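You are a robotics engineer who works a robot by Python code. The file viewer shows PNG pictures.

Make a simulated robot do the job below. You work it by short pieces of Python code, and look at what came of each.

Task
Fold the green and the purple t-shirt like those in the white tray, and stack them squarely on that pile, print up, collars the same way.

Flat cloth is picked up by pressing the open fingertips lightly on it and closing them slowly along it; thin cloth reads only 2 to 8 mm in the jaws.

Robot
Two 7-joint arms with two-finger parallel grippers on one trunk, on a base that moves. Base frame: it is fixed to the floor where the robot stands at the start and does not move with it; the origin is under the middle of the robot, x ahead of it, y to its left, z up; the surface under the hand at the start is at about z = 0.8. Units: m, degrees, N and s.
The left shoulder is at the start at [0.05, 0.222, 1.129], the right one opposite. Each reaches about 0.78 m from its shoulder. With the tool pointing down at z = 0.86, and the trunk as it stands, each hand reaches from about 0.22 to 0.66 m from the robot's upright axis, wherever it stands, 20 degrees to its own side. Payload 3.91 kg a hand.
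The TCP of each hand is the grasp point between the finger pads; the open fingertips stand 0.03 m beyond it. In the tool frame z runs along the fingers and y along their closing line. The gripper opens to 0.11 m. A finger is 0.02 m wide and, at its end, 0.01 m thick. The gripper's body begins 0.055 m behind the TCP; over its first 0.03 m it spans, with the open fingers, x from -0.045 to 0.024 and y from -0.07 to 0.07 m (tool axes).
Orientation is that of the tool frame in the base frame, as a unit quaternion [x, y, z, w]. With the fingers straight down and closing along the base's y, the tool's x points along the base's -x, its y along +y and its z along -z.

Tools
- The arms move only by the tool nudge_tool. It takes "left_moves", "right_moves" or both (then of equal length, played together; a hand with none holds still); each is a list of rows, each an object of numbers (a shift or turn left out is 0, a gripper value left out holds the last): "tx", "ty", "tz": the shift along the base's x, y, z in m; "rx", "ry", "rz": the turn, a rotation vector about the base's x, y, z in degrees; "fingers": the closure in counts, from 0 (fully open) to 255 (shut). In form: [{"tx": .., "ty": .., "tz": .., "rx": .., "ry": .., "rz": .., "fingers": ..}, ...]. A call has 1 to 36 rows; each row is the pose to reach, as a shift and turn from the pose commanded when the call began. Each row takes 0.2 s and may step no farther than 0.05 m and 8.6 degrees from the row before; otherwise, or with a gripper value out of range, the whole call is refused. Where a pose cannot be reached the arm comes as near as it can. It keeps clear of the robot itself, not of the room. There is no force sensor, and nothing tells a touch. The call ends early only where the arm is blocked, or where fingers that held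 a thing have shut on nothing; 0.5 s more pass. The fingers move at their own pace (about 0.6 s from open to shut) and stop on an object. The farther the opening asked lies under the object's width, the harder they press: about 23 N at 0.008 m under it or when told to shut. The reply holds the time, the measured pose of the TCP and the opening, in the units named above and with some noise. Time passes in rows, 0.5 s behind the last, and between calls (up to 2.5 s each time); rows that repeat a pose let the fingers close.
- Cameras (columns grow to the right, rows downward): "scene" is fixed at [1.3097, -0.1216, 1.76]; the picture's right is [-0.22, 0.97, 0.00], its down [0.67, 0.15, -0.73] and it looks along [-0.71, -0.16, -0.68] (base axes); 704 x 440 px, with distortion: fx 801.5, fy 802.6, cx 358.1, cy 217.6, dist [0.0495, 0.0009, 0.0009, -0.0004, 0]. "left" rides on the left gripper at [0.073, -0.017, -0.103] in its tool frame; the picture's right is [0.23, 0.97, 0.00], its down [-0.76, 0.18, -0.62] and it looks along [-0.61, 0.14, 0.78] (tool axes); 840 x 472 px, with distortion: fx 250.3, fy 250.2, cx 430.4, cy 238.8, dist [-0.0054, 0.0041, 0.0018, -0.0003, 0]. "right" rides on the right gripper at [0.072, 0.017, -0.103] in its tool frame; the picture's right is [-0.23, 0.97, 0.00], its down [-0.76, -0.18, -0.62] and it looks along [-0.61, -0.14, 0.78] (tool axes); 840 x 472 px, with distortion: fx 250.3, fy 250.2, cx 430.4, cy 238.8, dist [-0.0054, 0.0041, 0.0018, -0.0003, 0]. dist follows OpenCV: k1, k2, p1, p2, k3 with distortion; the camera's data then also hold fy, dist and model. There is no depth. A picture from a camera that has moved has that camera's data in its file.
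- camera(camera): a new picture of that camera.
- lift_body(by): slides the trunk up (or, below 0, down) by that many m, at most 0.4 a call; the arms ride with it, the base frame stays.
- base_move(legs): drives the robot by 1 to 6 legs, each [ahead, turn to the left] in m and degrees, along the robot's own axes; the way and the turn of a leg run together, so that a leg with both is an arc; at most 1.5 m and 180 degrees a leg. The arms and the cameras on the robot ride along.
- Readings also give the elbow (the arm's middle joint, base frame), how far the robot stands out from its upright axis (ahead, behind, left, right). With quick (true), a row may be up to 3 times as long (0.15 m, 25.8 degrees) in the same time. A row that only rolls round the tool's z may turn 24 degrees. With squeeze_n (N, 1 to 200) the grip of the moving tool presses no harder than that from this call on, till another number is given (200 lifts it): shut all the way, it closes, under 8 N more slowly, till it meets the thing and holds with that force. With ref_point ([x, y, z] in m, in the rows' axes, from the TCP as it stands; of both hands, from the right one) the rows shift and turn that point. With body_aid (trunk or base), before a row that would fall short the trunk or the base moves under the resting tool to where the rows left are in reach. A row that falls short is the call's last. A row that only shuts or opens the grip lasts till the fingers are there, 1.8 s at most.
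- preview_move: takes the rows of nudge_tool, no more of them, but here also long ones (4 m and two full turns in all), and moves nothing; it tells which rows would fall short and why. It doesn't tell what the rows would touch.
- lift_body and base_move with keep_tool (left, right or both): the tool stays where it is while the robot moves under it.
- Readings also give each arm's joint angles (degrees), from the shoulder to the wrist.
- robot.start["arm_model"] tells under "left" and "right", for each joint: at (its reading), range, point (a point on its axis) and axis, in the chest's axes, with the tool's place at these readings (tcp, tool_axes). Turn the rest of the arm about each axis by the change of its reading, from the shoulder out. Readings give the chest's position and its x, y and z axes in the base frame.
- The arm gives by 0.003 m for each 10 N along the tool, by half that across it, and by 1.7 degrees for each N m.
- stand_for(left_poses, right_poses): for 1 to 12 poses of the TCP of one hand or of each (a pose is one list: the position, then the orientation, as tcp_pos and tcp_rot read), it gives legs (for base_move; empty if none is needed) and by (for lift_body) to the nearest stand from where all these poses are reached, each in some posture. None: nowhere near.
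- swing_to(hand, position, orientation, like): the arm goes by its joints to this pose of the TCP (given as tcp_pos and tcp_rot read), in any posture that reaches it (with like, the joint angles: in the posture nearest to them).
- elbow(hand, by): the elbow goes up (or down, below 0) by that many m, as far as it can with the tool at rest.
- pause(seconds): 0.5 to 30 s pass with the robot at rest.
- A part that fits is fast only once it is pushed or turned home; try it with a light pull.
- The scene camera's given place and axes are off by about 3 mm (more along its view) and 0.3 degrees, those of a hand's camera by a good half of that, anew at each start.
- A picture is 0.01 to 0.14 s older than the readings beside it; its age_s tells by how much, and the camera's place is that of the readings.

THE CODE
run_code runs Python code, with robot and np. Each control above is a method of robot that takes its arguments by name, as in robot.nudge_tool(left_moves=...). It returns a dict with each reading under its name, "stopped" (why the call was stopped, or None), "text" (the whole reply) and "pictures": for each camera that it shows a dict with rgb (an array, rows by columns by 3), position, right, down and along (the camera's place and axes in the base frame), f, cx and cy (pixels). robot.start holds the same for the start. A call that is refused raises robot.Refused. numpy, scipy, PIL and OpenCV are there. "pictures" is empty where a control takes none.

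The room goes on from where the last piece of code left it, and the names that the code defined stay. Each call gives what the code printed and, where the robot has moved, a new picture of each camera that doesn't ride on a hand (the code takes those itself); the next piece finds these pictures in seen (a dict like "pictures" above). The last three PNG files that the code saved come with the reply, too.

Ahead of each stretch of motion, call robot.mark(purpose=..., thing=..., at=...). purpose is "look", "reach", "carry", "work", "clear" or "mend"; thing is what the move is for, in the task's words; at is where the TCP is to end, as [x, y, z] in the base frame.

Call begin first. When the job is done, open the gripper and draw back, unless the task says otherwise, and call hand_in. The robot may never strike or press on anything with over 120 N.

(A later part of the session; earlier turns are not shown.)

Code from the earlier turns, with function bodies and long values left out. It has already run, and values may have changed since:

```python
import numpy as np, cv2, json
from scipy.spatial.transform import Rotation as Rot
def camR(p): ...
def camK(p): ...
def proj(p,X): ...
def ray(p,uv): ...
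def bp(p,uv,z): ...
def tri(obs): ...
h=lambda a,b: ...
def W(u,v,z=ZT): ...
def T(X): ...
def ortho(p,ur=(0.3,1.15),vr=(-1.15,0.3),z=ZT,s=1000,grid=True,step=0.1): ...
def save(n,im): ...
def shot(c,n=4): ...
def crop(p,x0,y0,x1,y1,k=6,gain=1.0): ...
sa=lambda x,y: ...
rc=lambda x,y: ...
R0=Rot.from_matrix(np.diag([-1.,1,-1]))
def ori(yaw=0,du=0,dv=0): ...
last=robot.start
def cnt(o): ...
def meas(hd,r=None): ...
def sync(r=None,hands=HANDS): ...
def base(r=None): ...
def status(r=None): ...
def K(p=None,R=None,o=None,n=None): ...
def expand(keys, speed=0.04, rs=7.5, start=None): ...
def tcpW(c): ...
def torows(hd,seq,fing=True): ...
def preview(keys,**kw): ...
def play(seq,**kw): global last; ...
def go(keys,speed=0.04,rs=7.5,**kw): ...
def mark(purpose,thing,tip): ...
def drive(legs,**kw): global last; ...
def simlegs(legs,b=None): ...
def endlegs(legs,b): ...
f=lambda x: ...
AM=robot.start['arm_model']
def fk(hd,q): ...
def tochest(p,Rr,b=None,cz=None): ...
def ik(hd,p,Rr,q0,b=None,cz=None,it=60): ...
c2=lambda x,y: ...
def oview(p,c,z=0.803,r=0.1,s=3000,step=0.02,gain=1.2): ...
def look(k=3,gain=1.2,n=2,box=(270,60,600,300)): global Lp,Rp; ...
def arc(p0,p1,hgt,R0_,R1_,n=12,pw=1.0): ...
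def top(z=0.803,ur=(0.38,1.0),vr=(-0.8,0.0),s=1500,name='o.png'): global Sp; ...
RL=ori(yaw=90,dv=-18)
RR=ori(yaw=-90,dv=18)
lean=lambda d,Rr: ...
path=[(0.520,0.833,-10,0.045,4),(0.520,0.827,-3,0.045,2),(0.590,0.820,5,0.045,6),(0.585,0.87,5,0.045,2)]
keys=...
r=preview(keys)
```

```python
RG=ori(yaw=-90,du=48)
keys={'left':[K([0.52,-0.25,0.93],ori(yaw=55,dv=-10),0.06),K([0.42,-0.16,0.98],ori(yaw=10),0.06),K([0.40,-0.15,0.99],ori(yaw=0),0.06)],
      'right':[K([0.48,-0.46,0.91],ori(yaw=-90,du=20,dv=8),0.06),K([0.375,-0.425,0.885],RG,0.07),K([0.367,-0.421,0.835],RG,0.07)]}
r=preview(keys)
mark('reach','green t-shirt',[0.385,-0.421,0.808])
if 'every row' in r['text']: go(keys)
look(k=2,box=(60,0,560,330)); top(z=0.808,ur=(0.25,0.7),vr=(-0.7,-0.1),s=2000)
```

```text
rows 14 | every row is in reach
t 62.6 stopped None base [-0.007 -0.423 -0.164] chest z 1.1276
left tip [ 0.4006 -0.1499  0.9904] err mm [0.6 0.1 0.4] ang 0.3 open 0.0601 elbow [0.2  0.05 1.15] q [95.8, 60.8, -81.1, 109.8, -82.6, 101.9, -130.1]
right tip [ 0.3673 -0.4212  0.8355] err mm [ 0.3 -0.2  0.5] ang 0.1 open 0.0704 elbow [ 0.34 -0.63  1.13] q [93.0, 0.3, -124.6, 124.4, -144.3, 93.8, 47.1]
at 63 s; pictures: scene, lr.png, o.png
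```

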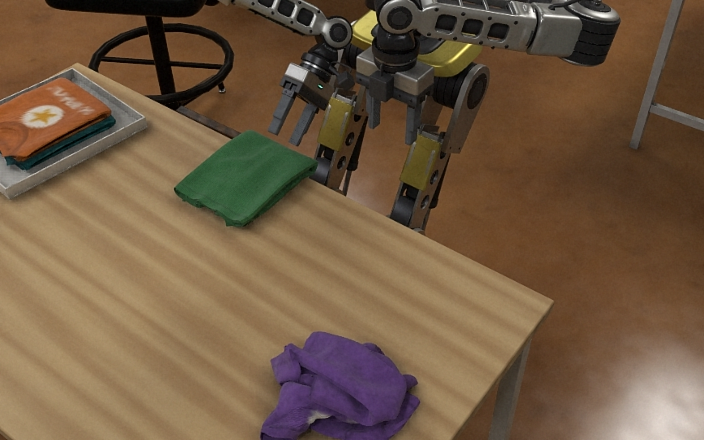

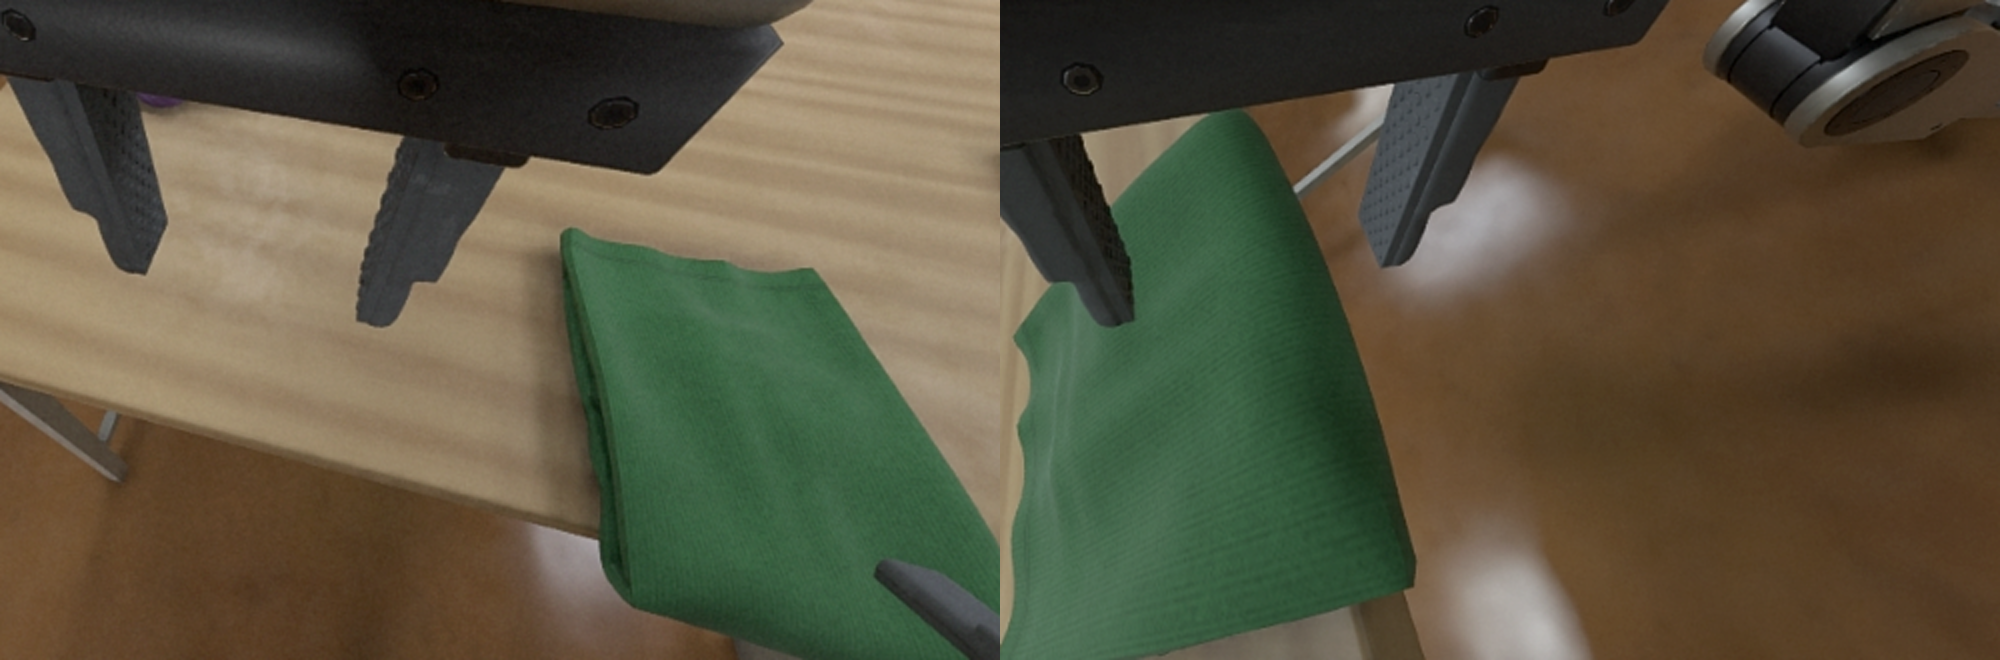

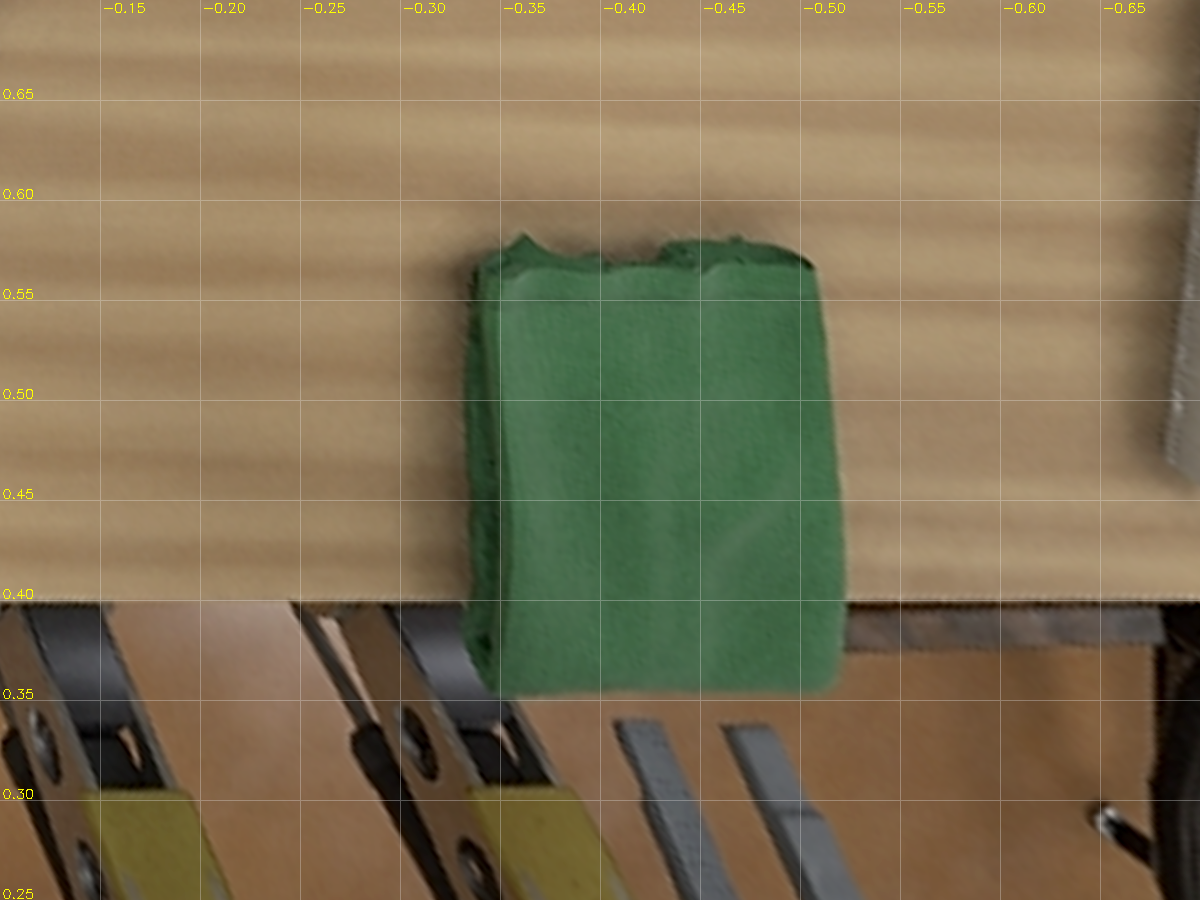

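```python
def cl(x,y,box=(60,0,560,330),k=2):
    w=(box[2]-box[0])*k; H=(box[3]-box[1])*k; x=x%w
    return (box[0]+(w-x)/k-.5, box[1]+(H-y)/k-.5)
X,e=tri([(Lp,cl(635,606)),(Rp,cl(1413,586)),(Sp,(317,163))]); print(T(X),e)
X,e=tri([(Rp,cl(1240,112)),(Sp,(250,130))]); print(T(X),e)
X,e=tri([(Lp,cl(812,269)),(Sp,(175,188))]); print(T(X),e)
X,e=tri([(Lp,cl(568,229)),(Sp,(243,220))]); print(T(X),e)
print(T(bp(Lp,[cl(300,470),cl(598,527)],0.8)))
save('a.png',crop(Sp,150,80,350,240,6,1.4))
```

```text
[ 0.36163376 -0.34012968  0.81565563] [0.003366533764648804, 0.002410849177169411, 0.002484366998658523]
[ 0.36901531 -0.49977932  0.82064   ] [0.000805940839587551, 0.0008059408395876273]
[ 0.57444066 -0.49403628  0.82064178] [0.0018000437419140186, 0.001800043741913842]
[ 0.56760814 -0.33571399  0.82536677] [0.0012433508620109635, 0.001243350862010523]
[[ 0.38063955 -0.17938241  0.8       ]
 [ 0.3905965  -0.3391808   0.8       ]]
at 63 s; pictures: a.png
```

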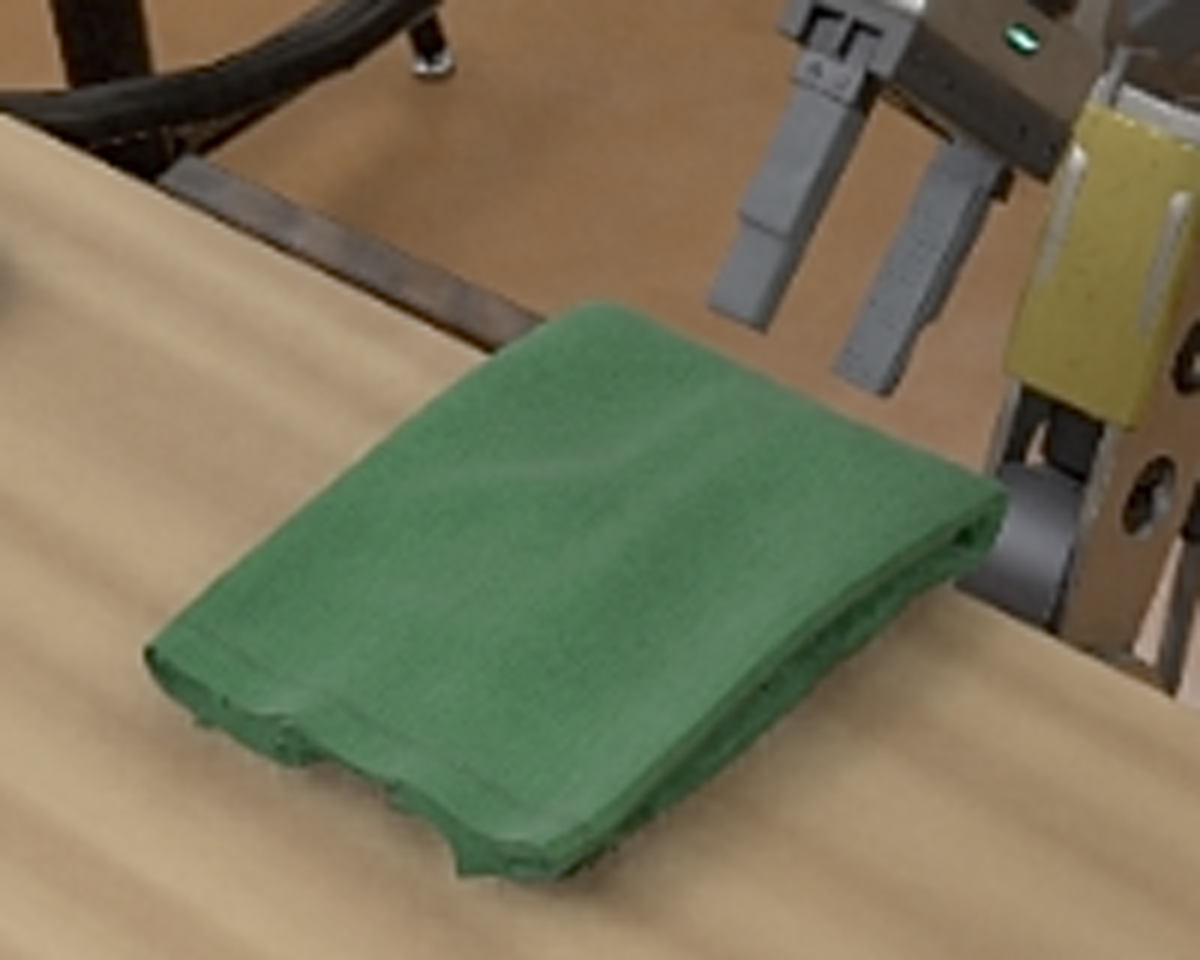

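```python
RG=ori(yaw=-90,du=56)
keys={'right':[K([0.369,-0.420,0.811],RG,0.07,n=2),K([0.392,-0.420,0.812],n=2),K(o=0.012,n=5),K(o=0.0,n=1)]}
r=preview(keys)
if 'every row' in r['text']: go(keys)
look(k=2,box=(60,0,560,330)); Sp=shot('scene',2); save('a.png',crop(Sp,150,80,350,240,5,1.4))
```

```text
rows 10 | every row is in reach
t 66.1 stopped None base [-0.007 -0.423 -0.164] chest z 1.1276
left tip [ 0.4007 -0.1499  0.99  ] err mm [0.7 0.1 0. ] ang 0.2 open 0.0601 elbow [0.2  0.05 1.15] q [95.8, 60.7, -81.1, 109.7, -82.5, 101.9, -130.0]
right tip [ 0.3927 -0.4197  0.8129] err mm [0.7 0.3 0.9] ang 0.3 open 0.0077 elbow [ 0.34 -0.61  1.11] q [89.3, -3.4, -131.9, 117.7, -153.5, 95.6, 51.0]
at 66 s; pictures: scene, lr.png, a.png
```

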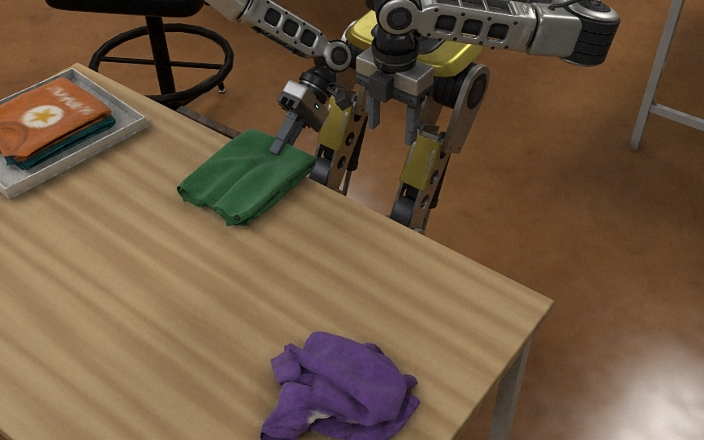

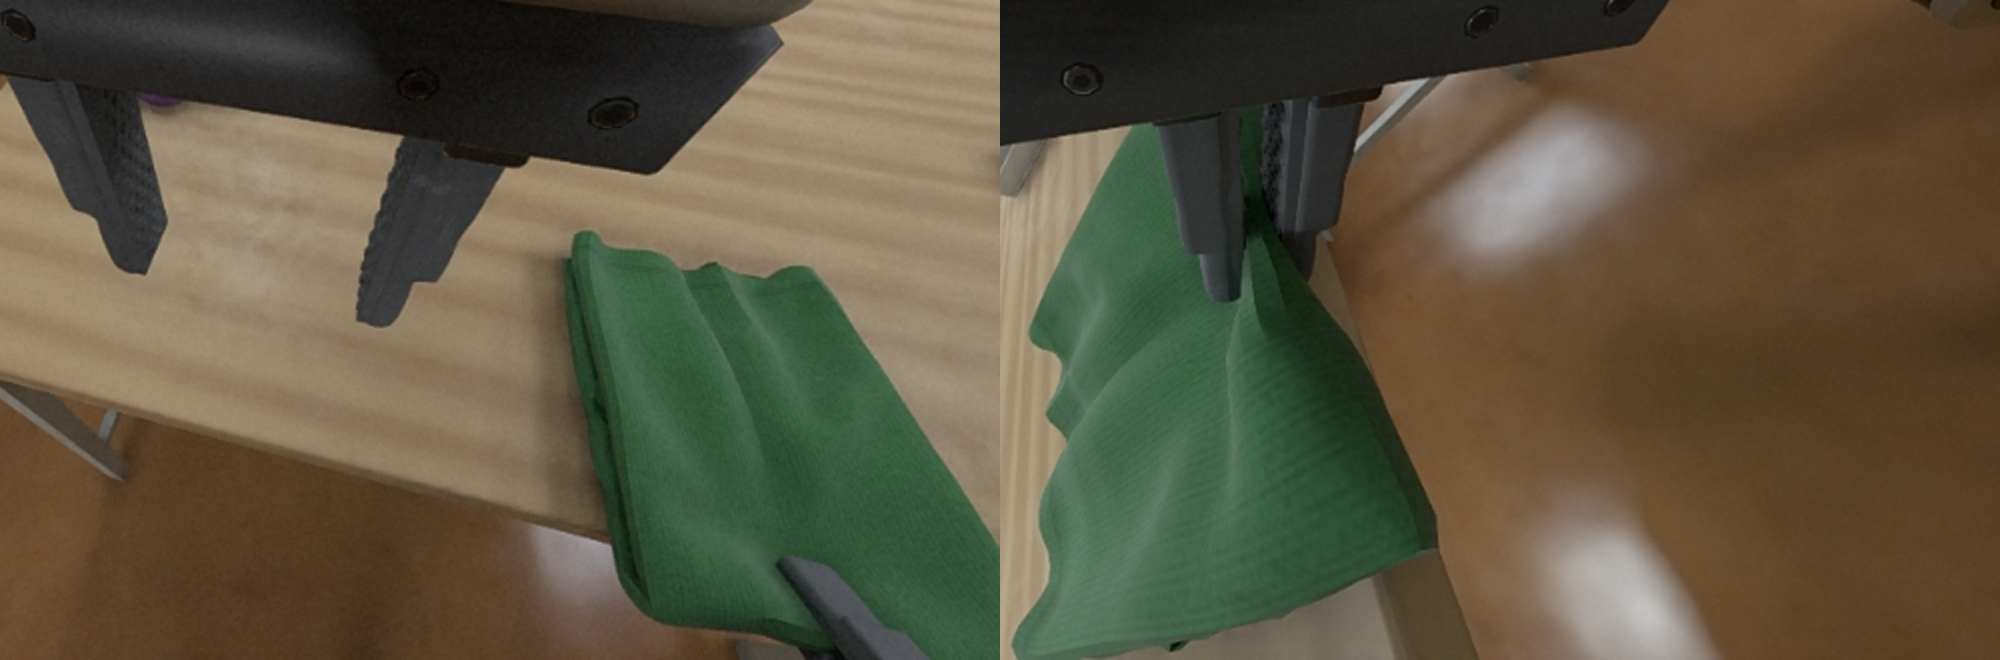

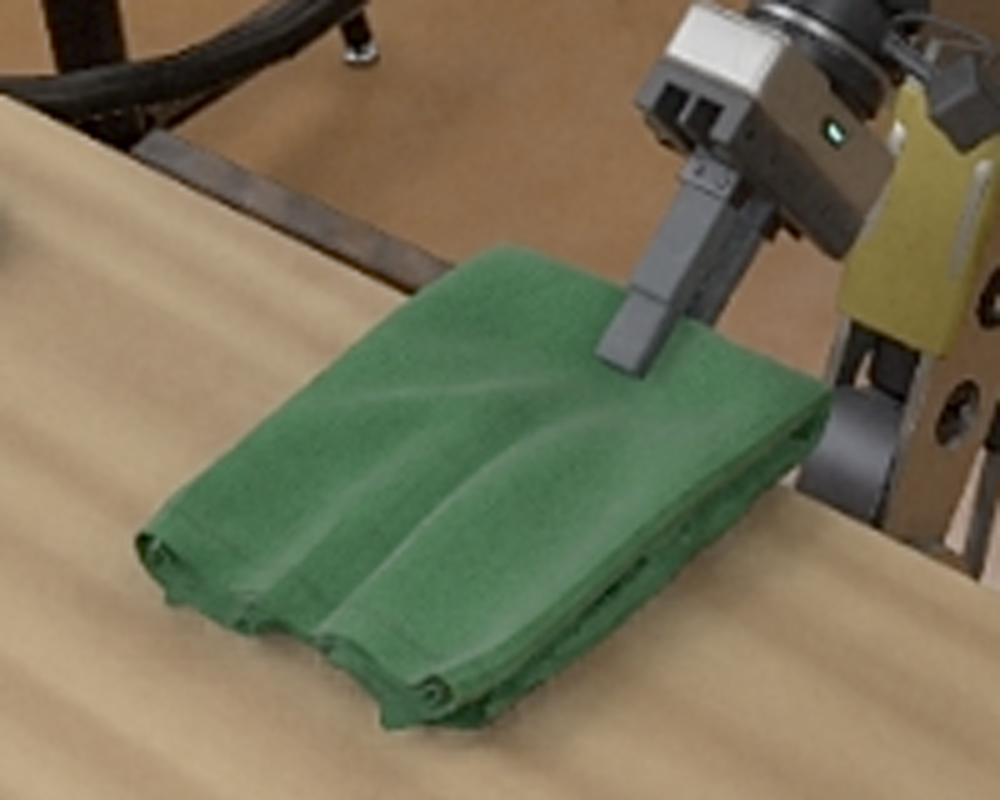

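```python
PA=np.radians(-5.3); AX=np.array([np.cos(PA),np.sin(PA),0]); AY=np.array([-np.sin(PA),np.cos(PA),0]); PF=np.array([0.486,-0.824,0])
def pp(s,z,t=0): return PF+AX*s+AY*t+[0,0,z]
def pR(du,yaw=90): return Rot.from_euler('z',PA)*ori(yaw=yaw,du=du)
lift=[K([0.40,-0.42,0.86],ori(yaw=-90,du=45),n=3),K([0.44,-0.42,0.94],ori(yaw=-90,du=25)),K([0.49,-0.425,1.02],ori(yaw=-90,du=5)),K([0.50,-0.44,1.06],ori(yaw=-95))]
turn=[K([0.51,-0.52,1.07],ori(yaw=-150)),K([0.53,-0.62,1.07],ori(yaw=-210)),K([0.56,-0.73,1.07],ori(yaw=-265,du=5)),K(pp(0.20,1.06),pR(33))]
lay=[K(pp(0.19,1.03),pR(35)),K(pp(0.15,0.995),pR(40)),K(pp(0.10,0.945),pR(47)),K(pp(0.06,0.895),pR(54)),K(pp(0.04,0.868),pR(58)),K(pp(0.031,0.860),pR(60))]
r=preview({'right':lift+turn+lay})
seq=expand({'right':lift+turn+lay})['right']; q=last['right_joint angles']
for i,s in enumerate(seq):
    q,e=ik('right',s['p'],s['R'],q)
    if i%5==0 or i==len(seq)-1: print(i,s['p'].round(3),q.round(0),round(e,4))
```

```text
rows 49 | right hand would fall short: row 28, 29, 30, 31, 32, 33, 34, 35, 36 (row 28: joint 7 at its end (1 is at the shoulder); short by 0.008 m and 90.0 degrees; another posture of the arm reaches the last pose; with body_aid the robot looks for a place from which the rows are in reach)
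0 [ 0.395 -0.42   0.828] [  93.   -1. -128.  119. -149.   92.   47.] 0.0
5 [ 0.44 -0.42  0.94] [ 108.   14. -106.  107. -102.   75.    6.] 0.0
10 [ 0.5  -0.44  1.06] [112.   7. -96.  61. -70.  98. -30.] 0.0
15 [ 0.506 -0.49   1.066] [114.  14. -99.  66. -68.  97.   0.] 0.0001
20 [ 0.515 -0.545  1.07 ] [ 116.   21. -103.   67.  -66.   96.   30.] 0.0002
25 [ 0.528 -0.608  1.07 ] [ 118.   27. -108.   66.  -65.   96.   59.] 0.0002
30 [ 0.545 -0.675  1.07 ] [ 120.   32. -113.   63.  -66.   94.   84.] 0.0
35 [ 0.585 -0.752  1.068] [ 120.   36. -117.   56.  -69.   86.  102.] 0.0
40 [ 0.675 -0.842  1.03 ] [ 111.   43. -117.   51.  -77.   56.  102.] 0.0
45 [ 0.566 -0.831  0.92 ] [ 112.   72. -130.  102. -135.   34.  154.] 0.0
48 [ 0.517 -0.827  0.86 ] [  76.   81. -101.  110. -162.   33.  170.] 0.0282
at 66 s; pictures: scene
```

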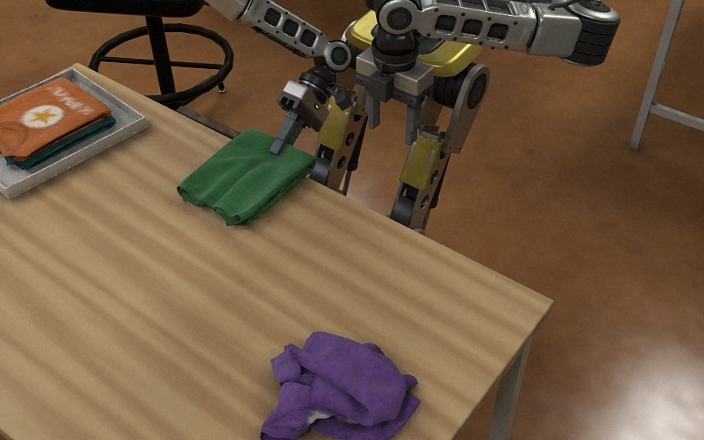

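```python
rng=np.random.default_rng(0)
def sols(hd,p,Rr,b=None,cz=None,n=60):
    out=[]; rg=np.array(AM[hd]['range'])
    for i in range(n):
        q,e=ik(hd,p,Rr,rng.uniform(rg[:,0],rg[:,1]),b,cz,it=100)
        if e<1e-3: out.append(np.r_[q,fk(hd,q)[2][3]*100])
    return np.array(sorted(out,key=lambda x:x[-1])).round(0)
for du in (50,58): print(du); print(sols('right',pp(0.031,0.86),pR(du),n=40)[::2])
mark('carry','green t-shirt',pp(0.031,0.86))
r=preview({'right':lift})
if 'every row' in r['text']: go({'right':lift},speed=0.03)
look(k=2,box=(60,0,560,330))
```

```text
50
[[  15.    8.   27.  109. -162.   79.   71.   14.  -27.  -28.]
 [   6.   29.   13.  109. -152.   70.   94.   10.  -37.  -25.]
 [  42.  -21.   61.  109.   -5.  -84. -150.   25.  -13.  -20.]
 [   8.   65.  -16.  109.   35.  -50.  -50.    9.  -49.  -13.]
 [  38.   78.  -57.  109. -148.   40.  149.   11.  -51.   -5.]
 [ 106.   77. -133.  109. -155.   34.  170.   13.  -51.    1.]
 [  94.  -20.  120.  109.  -29.  -68.  161.   33.  -13.    1.]
 [  95.  -20.  120.  109.  151.   68.  -20.   34.  -14.    1.]
 [  95.  -20.  121.  109.  -29.  -68.  160.   34.  -14.    2.]
 [ 104.  -14.  131.  109.  -32.  -63.  150.   34.  -17.    6.]]
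58
[[   9.    7.   28.  111.   23.  -68. -111.   11.  -27.  -29.]
 [   0.   29.   13.  111. -153.   57.   95.    7.  -37.  -26.]
 [  -2.   39.    7.  111.   28.  -52.  -74.    6.  -41.  -23.]
 [   2.   68.  -18.  111.   21.  -40.  -36.    7.  -50.  -12.]
 [   8.   72.  -26.  111. -162.   38.  151.    8.  -50.   -9.]
 [   8.   72.  -26.  111. -162.   38.  151.    8.  -50.   -9.]
 [  19.   77.  -41.  111.   15.  -36.  -20.    9.  -51.   -7.]
 [  89.  -21.  120.  111.  -16.  -74.  157.   33.  -13.   -1.]
 [  94.   79. -125.  111.    3.  -34.    6.   12.  -51.   -1.]
 [  94.  -18.  125.  111.  162.   73.  -29.   34.  -15.    1.]
 [  94.  -18.  125.  111.  162.   73.  -29.   34.  -15.    1.]
 [ 110.   76. -145.  111.   -1.  -34.   15.   14.  -51.    1.]
 [ 110.   75. -145.  111.   -1.  -34.   16.   14.  -51.    1.]
 [ 110.   -2.  145.  111.  155.   64.  -52.   33.  -23.    9.]
 [ 111.   -2.  145.  111.  -25.  -64.  128.   33.  -23.    9.]
 [ -54.  145.  -10.  111.  154.   45.  -98.   26.  -40.   13.]]
rows 11 | every row is in reach
t 69.5 stopped None base [-0.007 -0.422 -0.164] chest z 1.1279
left tip [ 0.4008 -0.15    0.99  ] err mm [0.8 0.  0. ] ang 0.2 open 0.0601 elbow [0.2  0.05 1.15] q [95.8, 60.7, -81.2, 109.8, -82.6, 101.9, -130.0]
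right tip [ 0.4999 -0.4395  1.0605] err mm [-0.1  0.5  0.5] ang 0.5 open 0.0071 elbow [ 0.32 -0.66  1.23] q [110.8, 7.9, -94.2, 62.2, -70.7, 98.5, -29.9]
at 70 s; pictures: scene, lr.png
```

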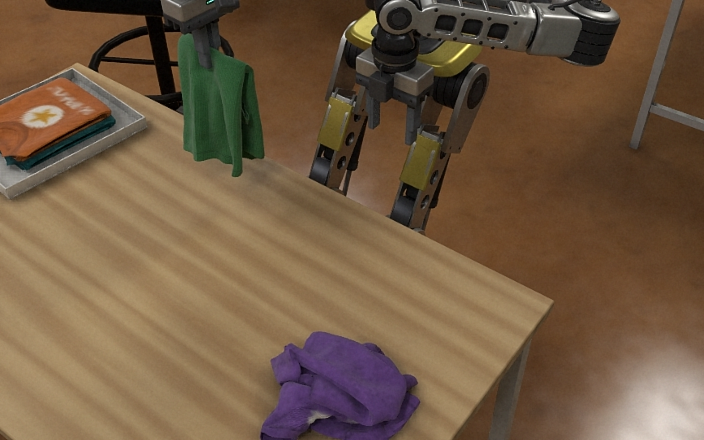

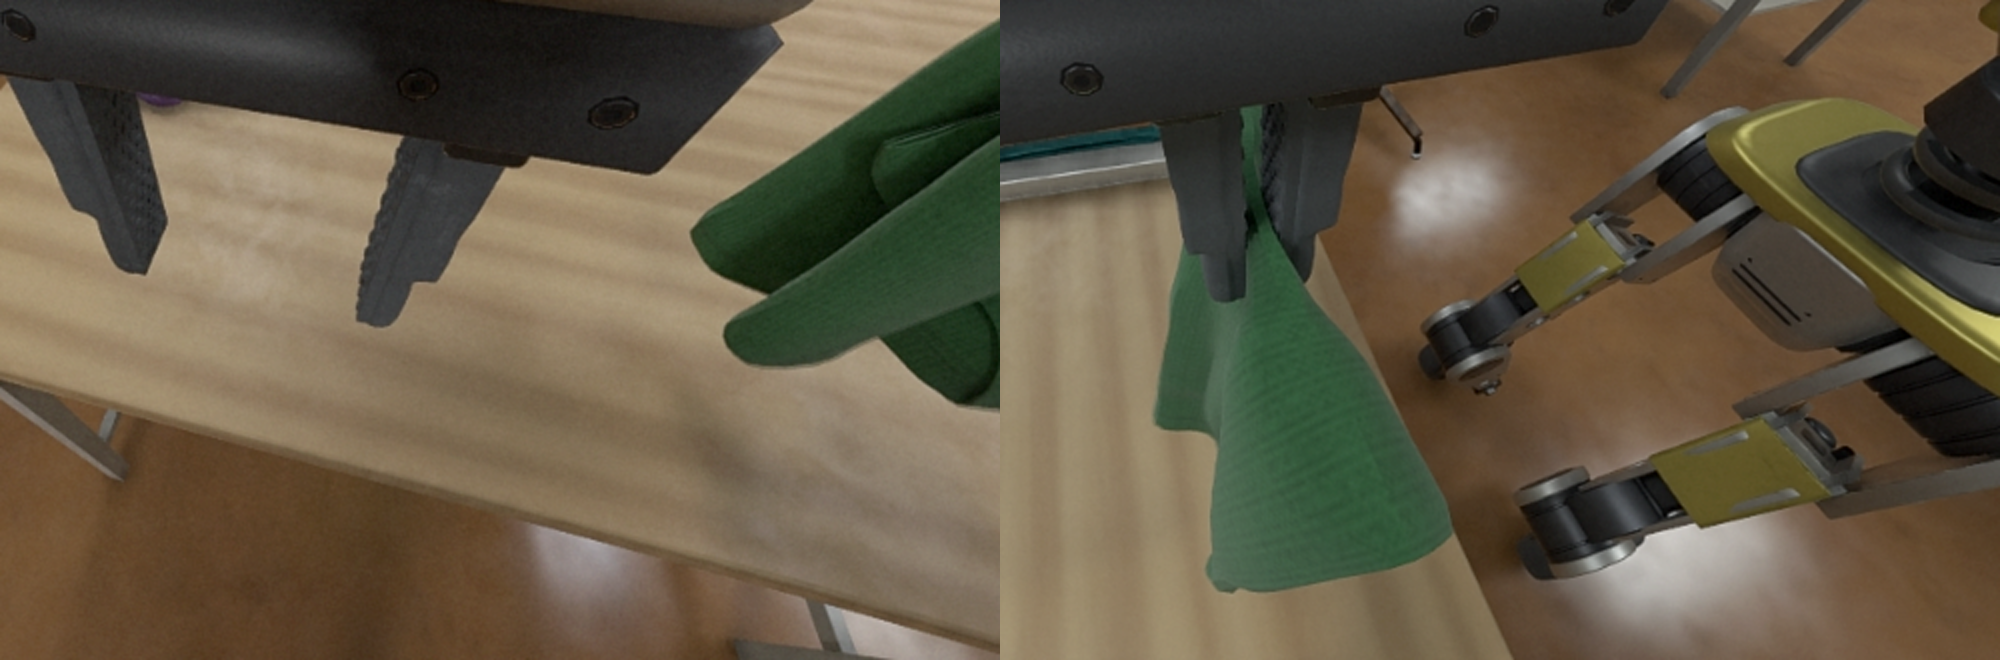

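```python
Sp=shot('scene',2); save('b.png',crop(Sp,140,0,320,200,4,1.4))
turn1=[K([0.51,-0.52,1.07],ori(yaw=-150)),K([0.53,-0.62,1.07],ori(yaw=-210)),K([0.56,-0.73,1.07],ori(yaw=-262,du=5))]
r=preview({'right':turn1})
if 'every row' in r['text']:
    go({'right':turn1},speed=0.03,rs=8)
    lay=[K(pp(0.19,1.03),pR(35)),K(pp(0.15,0.995),pR(40)),K(pp(0.10,0.945),pR(45)),K(pp(0.06,0.895),pR(48)),K(pp(0.04,0.868),pR(50)),K(pp(0.031,0.860),pR(50))]
    r=preview({'right':[K(pp(0.21,1.06),pR(38))]+lay})
Sp=shot('scene',2); save('a.png',crop(Sp,0,0,250,230,4,1.4)); Rp=shot('right',2); save('r.png',crop(Rp,0,0,840,400,2,1.3)[::-1,::-1])
```

```text
rows 23 | every row is in reach
t 75.7 stopped None base [-0.007 -0.422 -0.164] chest z 1.1268
left tip [ 0.4005 -0.1498  0.9898] err mm [ 0.5  0.2 -0.2] ang 0.2 open 0.0601 elbow [0.2  0.05 1.15] q [95.9, 60.7, -81.1, 109.7, -82.5, 102.0, -130.0]
right tip [ 0.5605 -0.7301  1.0702] err mm [ 0.5 -0.1  0.2] ang 0.2 open 0.0062 elbow [ 0.27 -0.81  1.25] q [120.1, 36.7, -114.8, 59.0, -68.4, 92.6, 100.9]
rows 14 | every row is in reach
at 76 s; pictures: scene, b.png, a.png, r.png
```

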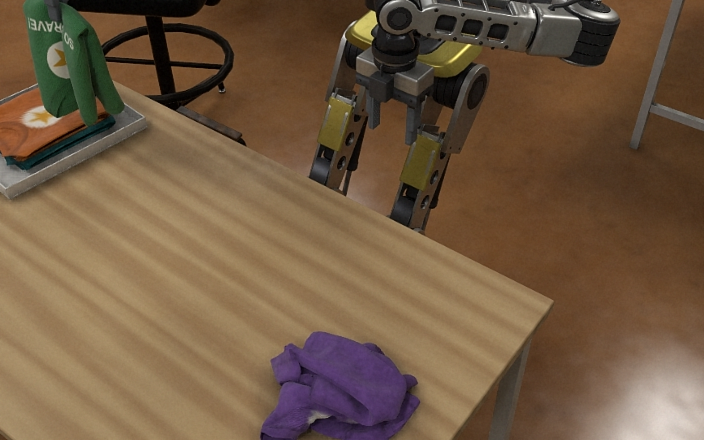

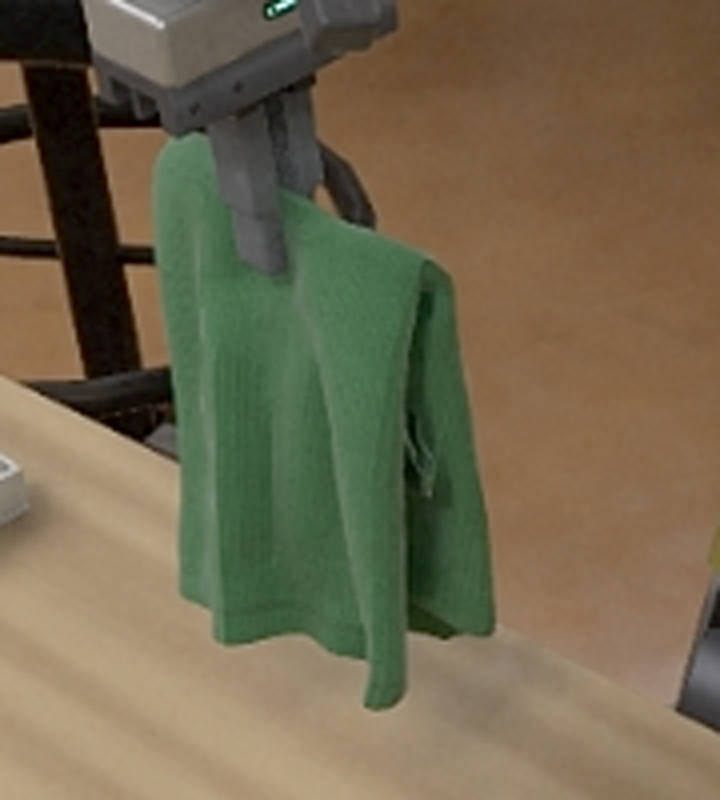

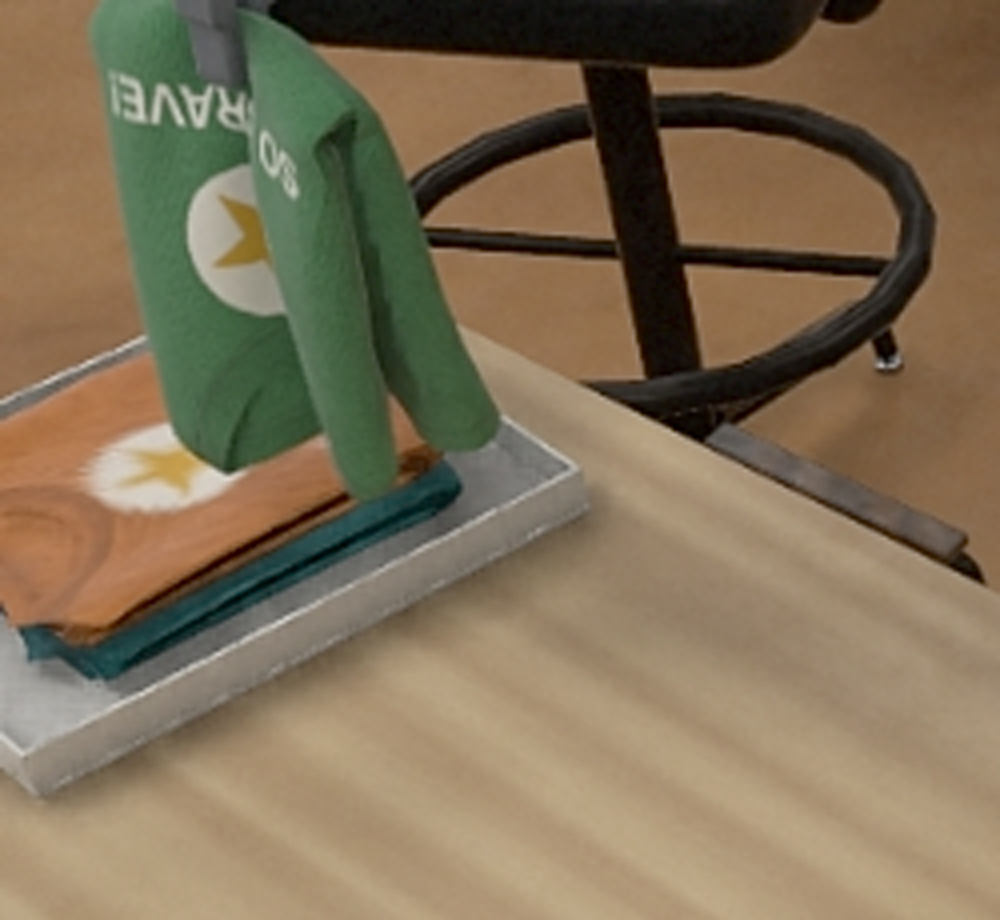

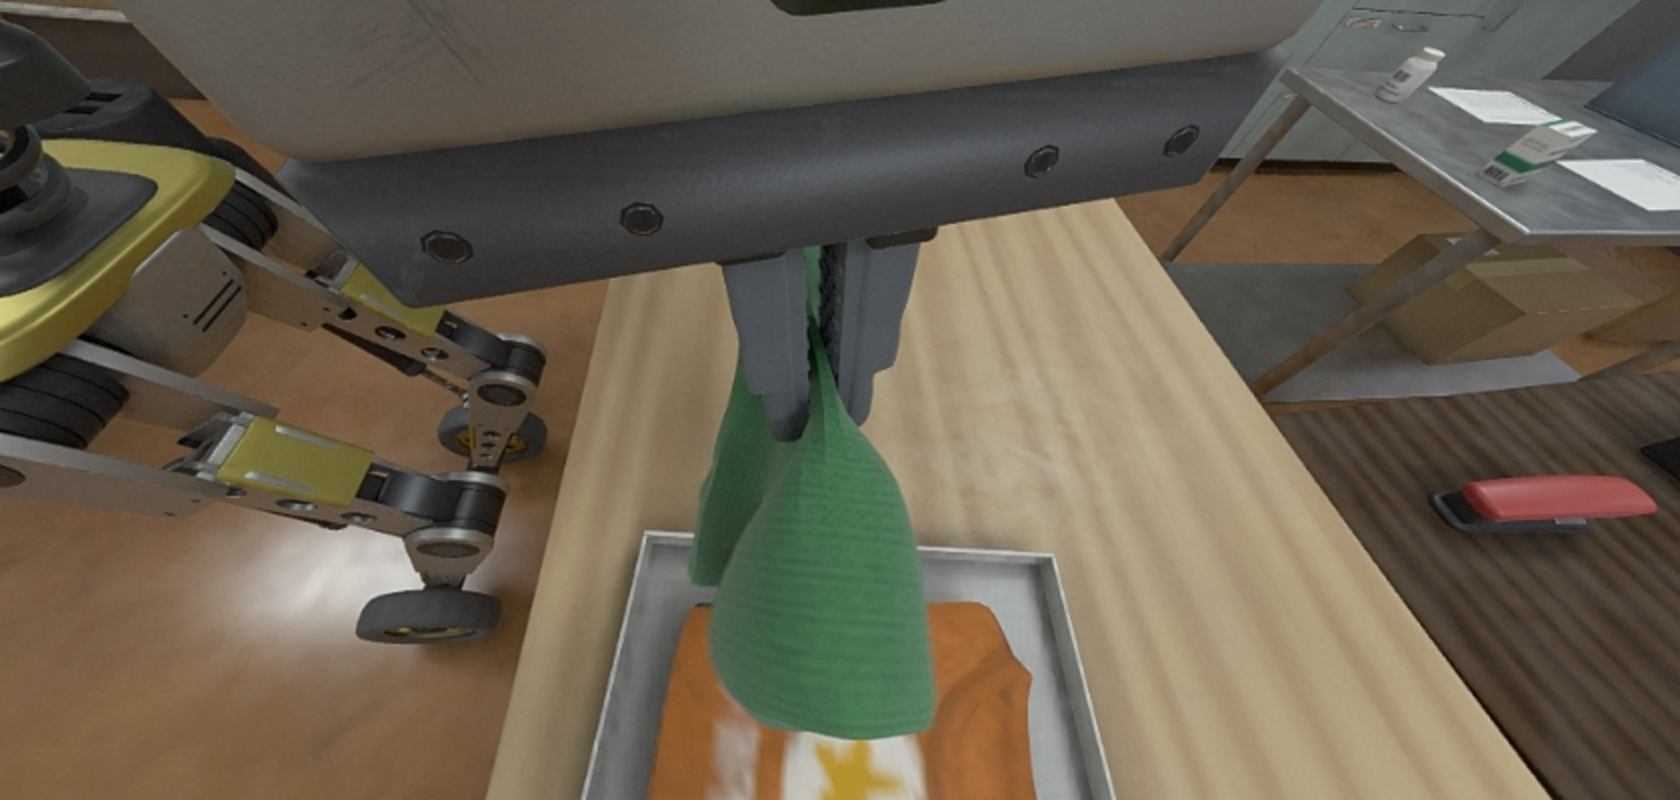

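```python
for vv,te in [(-0.57,40),(-0.57,30),(-0.57,20)]:
    setd=[K([0.68,-0.60,1.05],ori(yaw=90,du=28)),K([0.705,vv,1.015],ori(yaw=90,du=35)),K([0.66,vv,0.965],ori(yaw=90,du=38)),K([0.60,vv,0.90],ori(yaw=90,du=40)),K([0.54,vv,0.85],ori(yaw=90,du=40)),K([0.48,vv,0.83],ori(yaw=90,du=(40+te)/2)),K([0.390,vv,0.820],ori(yaw=90,du=te))]
    r=preview({'right':setd})
    seq=expand({'right':setd})['right']; q=last['right_joint angles']
    for i,s in enumerate(seq): q,e=ik('right',s['p'],s['R'],q)
    print(q.round(0),e)
```

```text
rows 19 | right hand would fall short: row 19 (row 19: joint 5, 7 at its end (1 is at the shoulder); short by 0.01 m and 0.0 degrees; another posture of the arm reaches the last pose; with body_aid the robot looks for a place from which the rows are in reach)
[  46.   49.  -77.  135. -162.   88.  170.] 0.011666419021435968
rows 19 | every row is in reach
[  53.   47.  -78.  132. -149.   89.  170.] 7.074581984119131e-06
rows 19 | every row is in reach
[  66.   47.  -86.  126. -131.   85.  170.] 2.694585751573894e-05
at 78 s; pictures: scene
```

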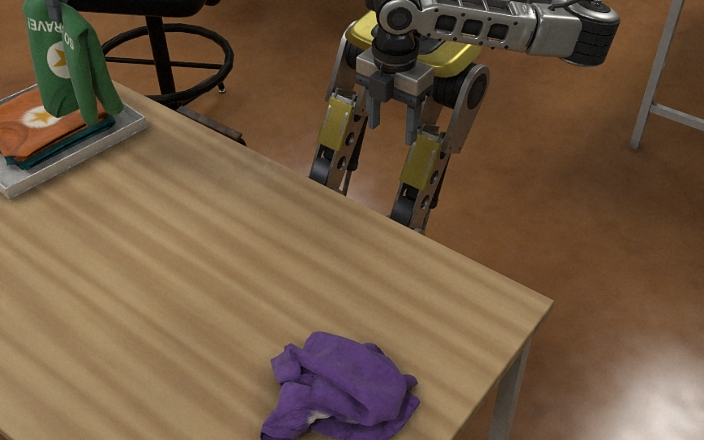

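```python
vv,te=-0.57,30
setd=[K([0.68,-0.60,1.05],ori(yaw=90,du=28)),K([0.705,vv,1.015],ori(yaw=90,du=35)),K([0.66,vv,0.965],ori(yaw=90,du=38)),K([0.60,vv,0.90],ori(yaw=90,du=40)),K([0.54,vv,0.85],ori(yaw=90,du=40)),K([0.48,vv,0.83],ori(yaw=90,du=(40+te)/2)),K([0.390,vv,0.820],ori(yaw=90,du=te))]
mark('carry','green t-shirt',[0.39,vv,0.82])
go({'right':setd},speed=0.03)
Sp=shot('scene',2); save('a.png',crop(Sp,60,50,300,230,5,1.4)); Rp=shot('right',2); save('r.png',crop(Rp,0,0,840,400,2,1.3)[::-1,::-1]); top(z=0.815,ur=(0.25,0.7),vr=(-0.85,-0.25),s=2000)
```

```text
t 83.2 stopped None base [-0.007 -0.423 -0.164] chest z 1.1268
left tip [ 0.4004 -0.1497  0.9892] err mm [ 0.4  0.3 -0.8] ang 0.2 open 0.0601 elbow [0.2  0.05 1.15] q [95.6, 60.7, -80.9, 109.8, -82.6, 102.0, -130.0]
right tip [ 0.3904 -0.57    0.8202] err mm [ 0.4 -0.   0.2] ang 0.3 open 0.0055 elbow [ 0.22 -0.85  1.01] q [56.6, 48.9, -82.5, 132.6, -148.0, 87.2, 172.8]
at 85 s; pictures: scene, a.png, r.png, o.png
```

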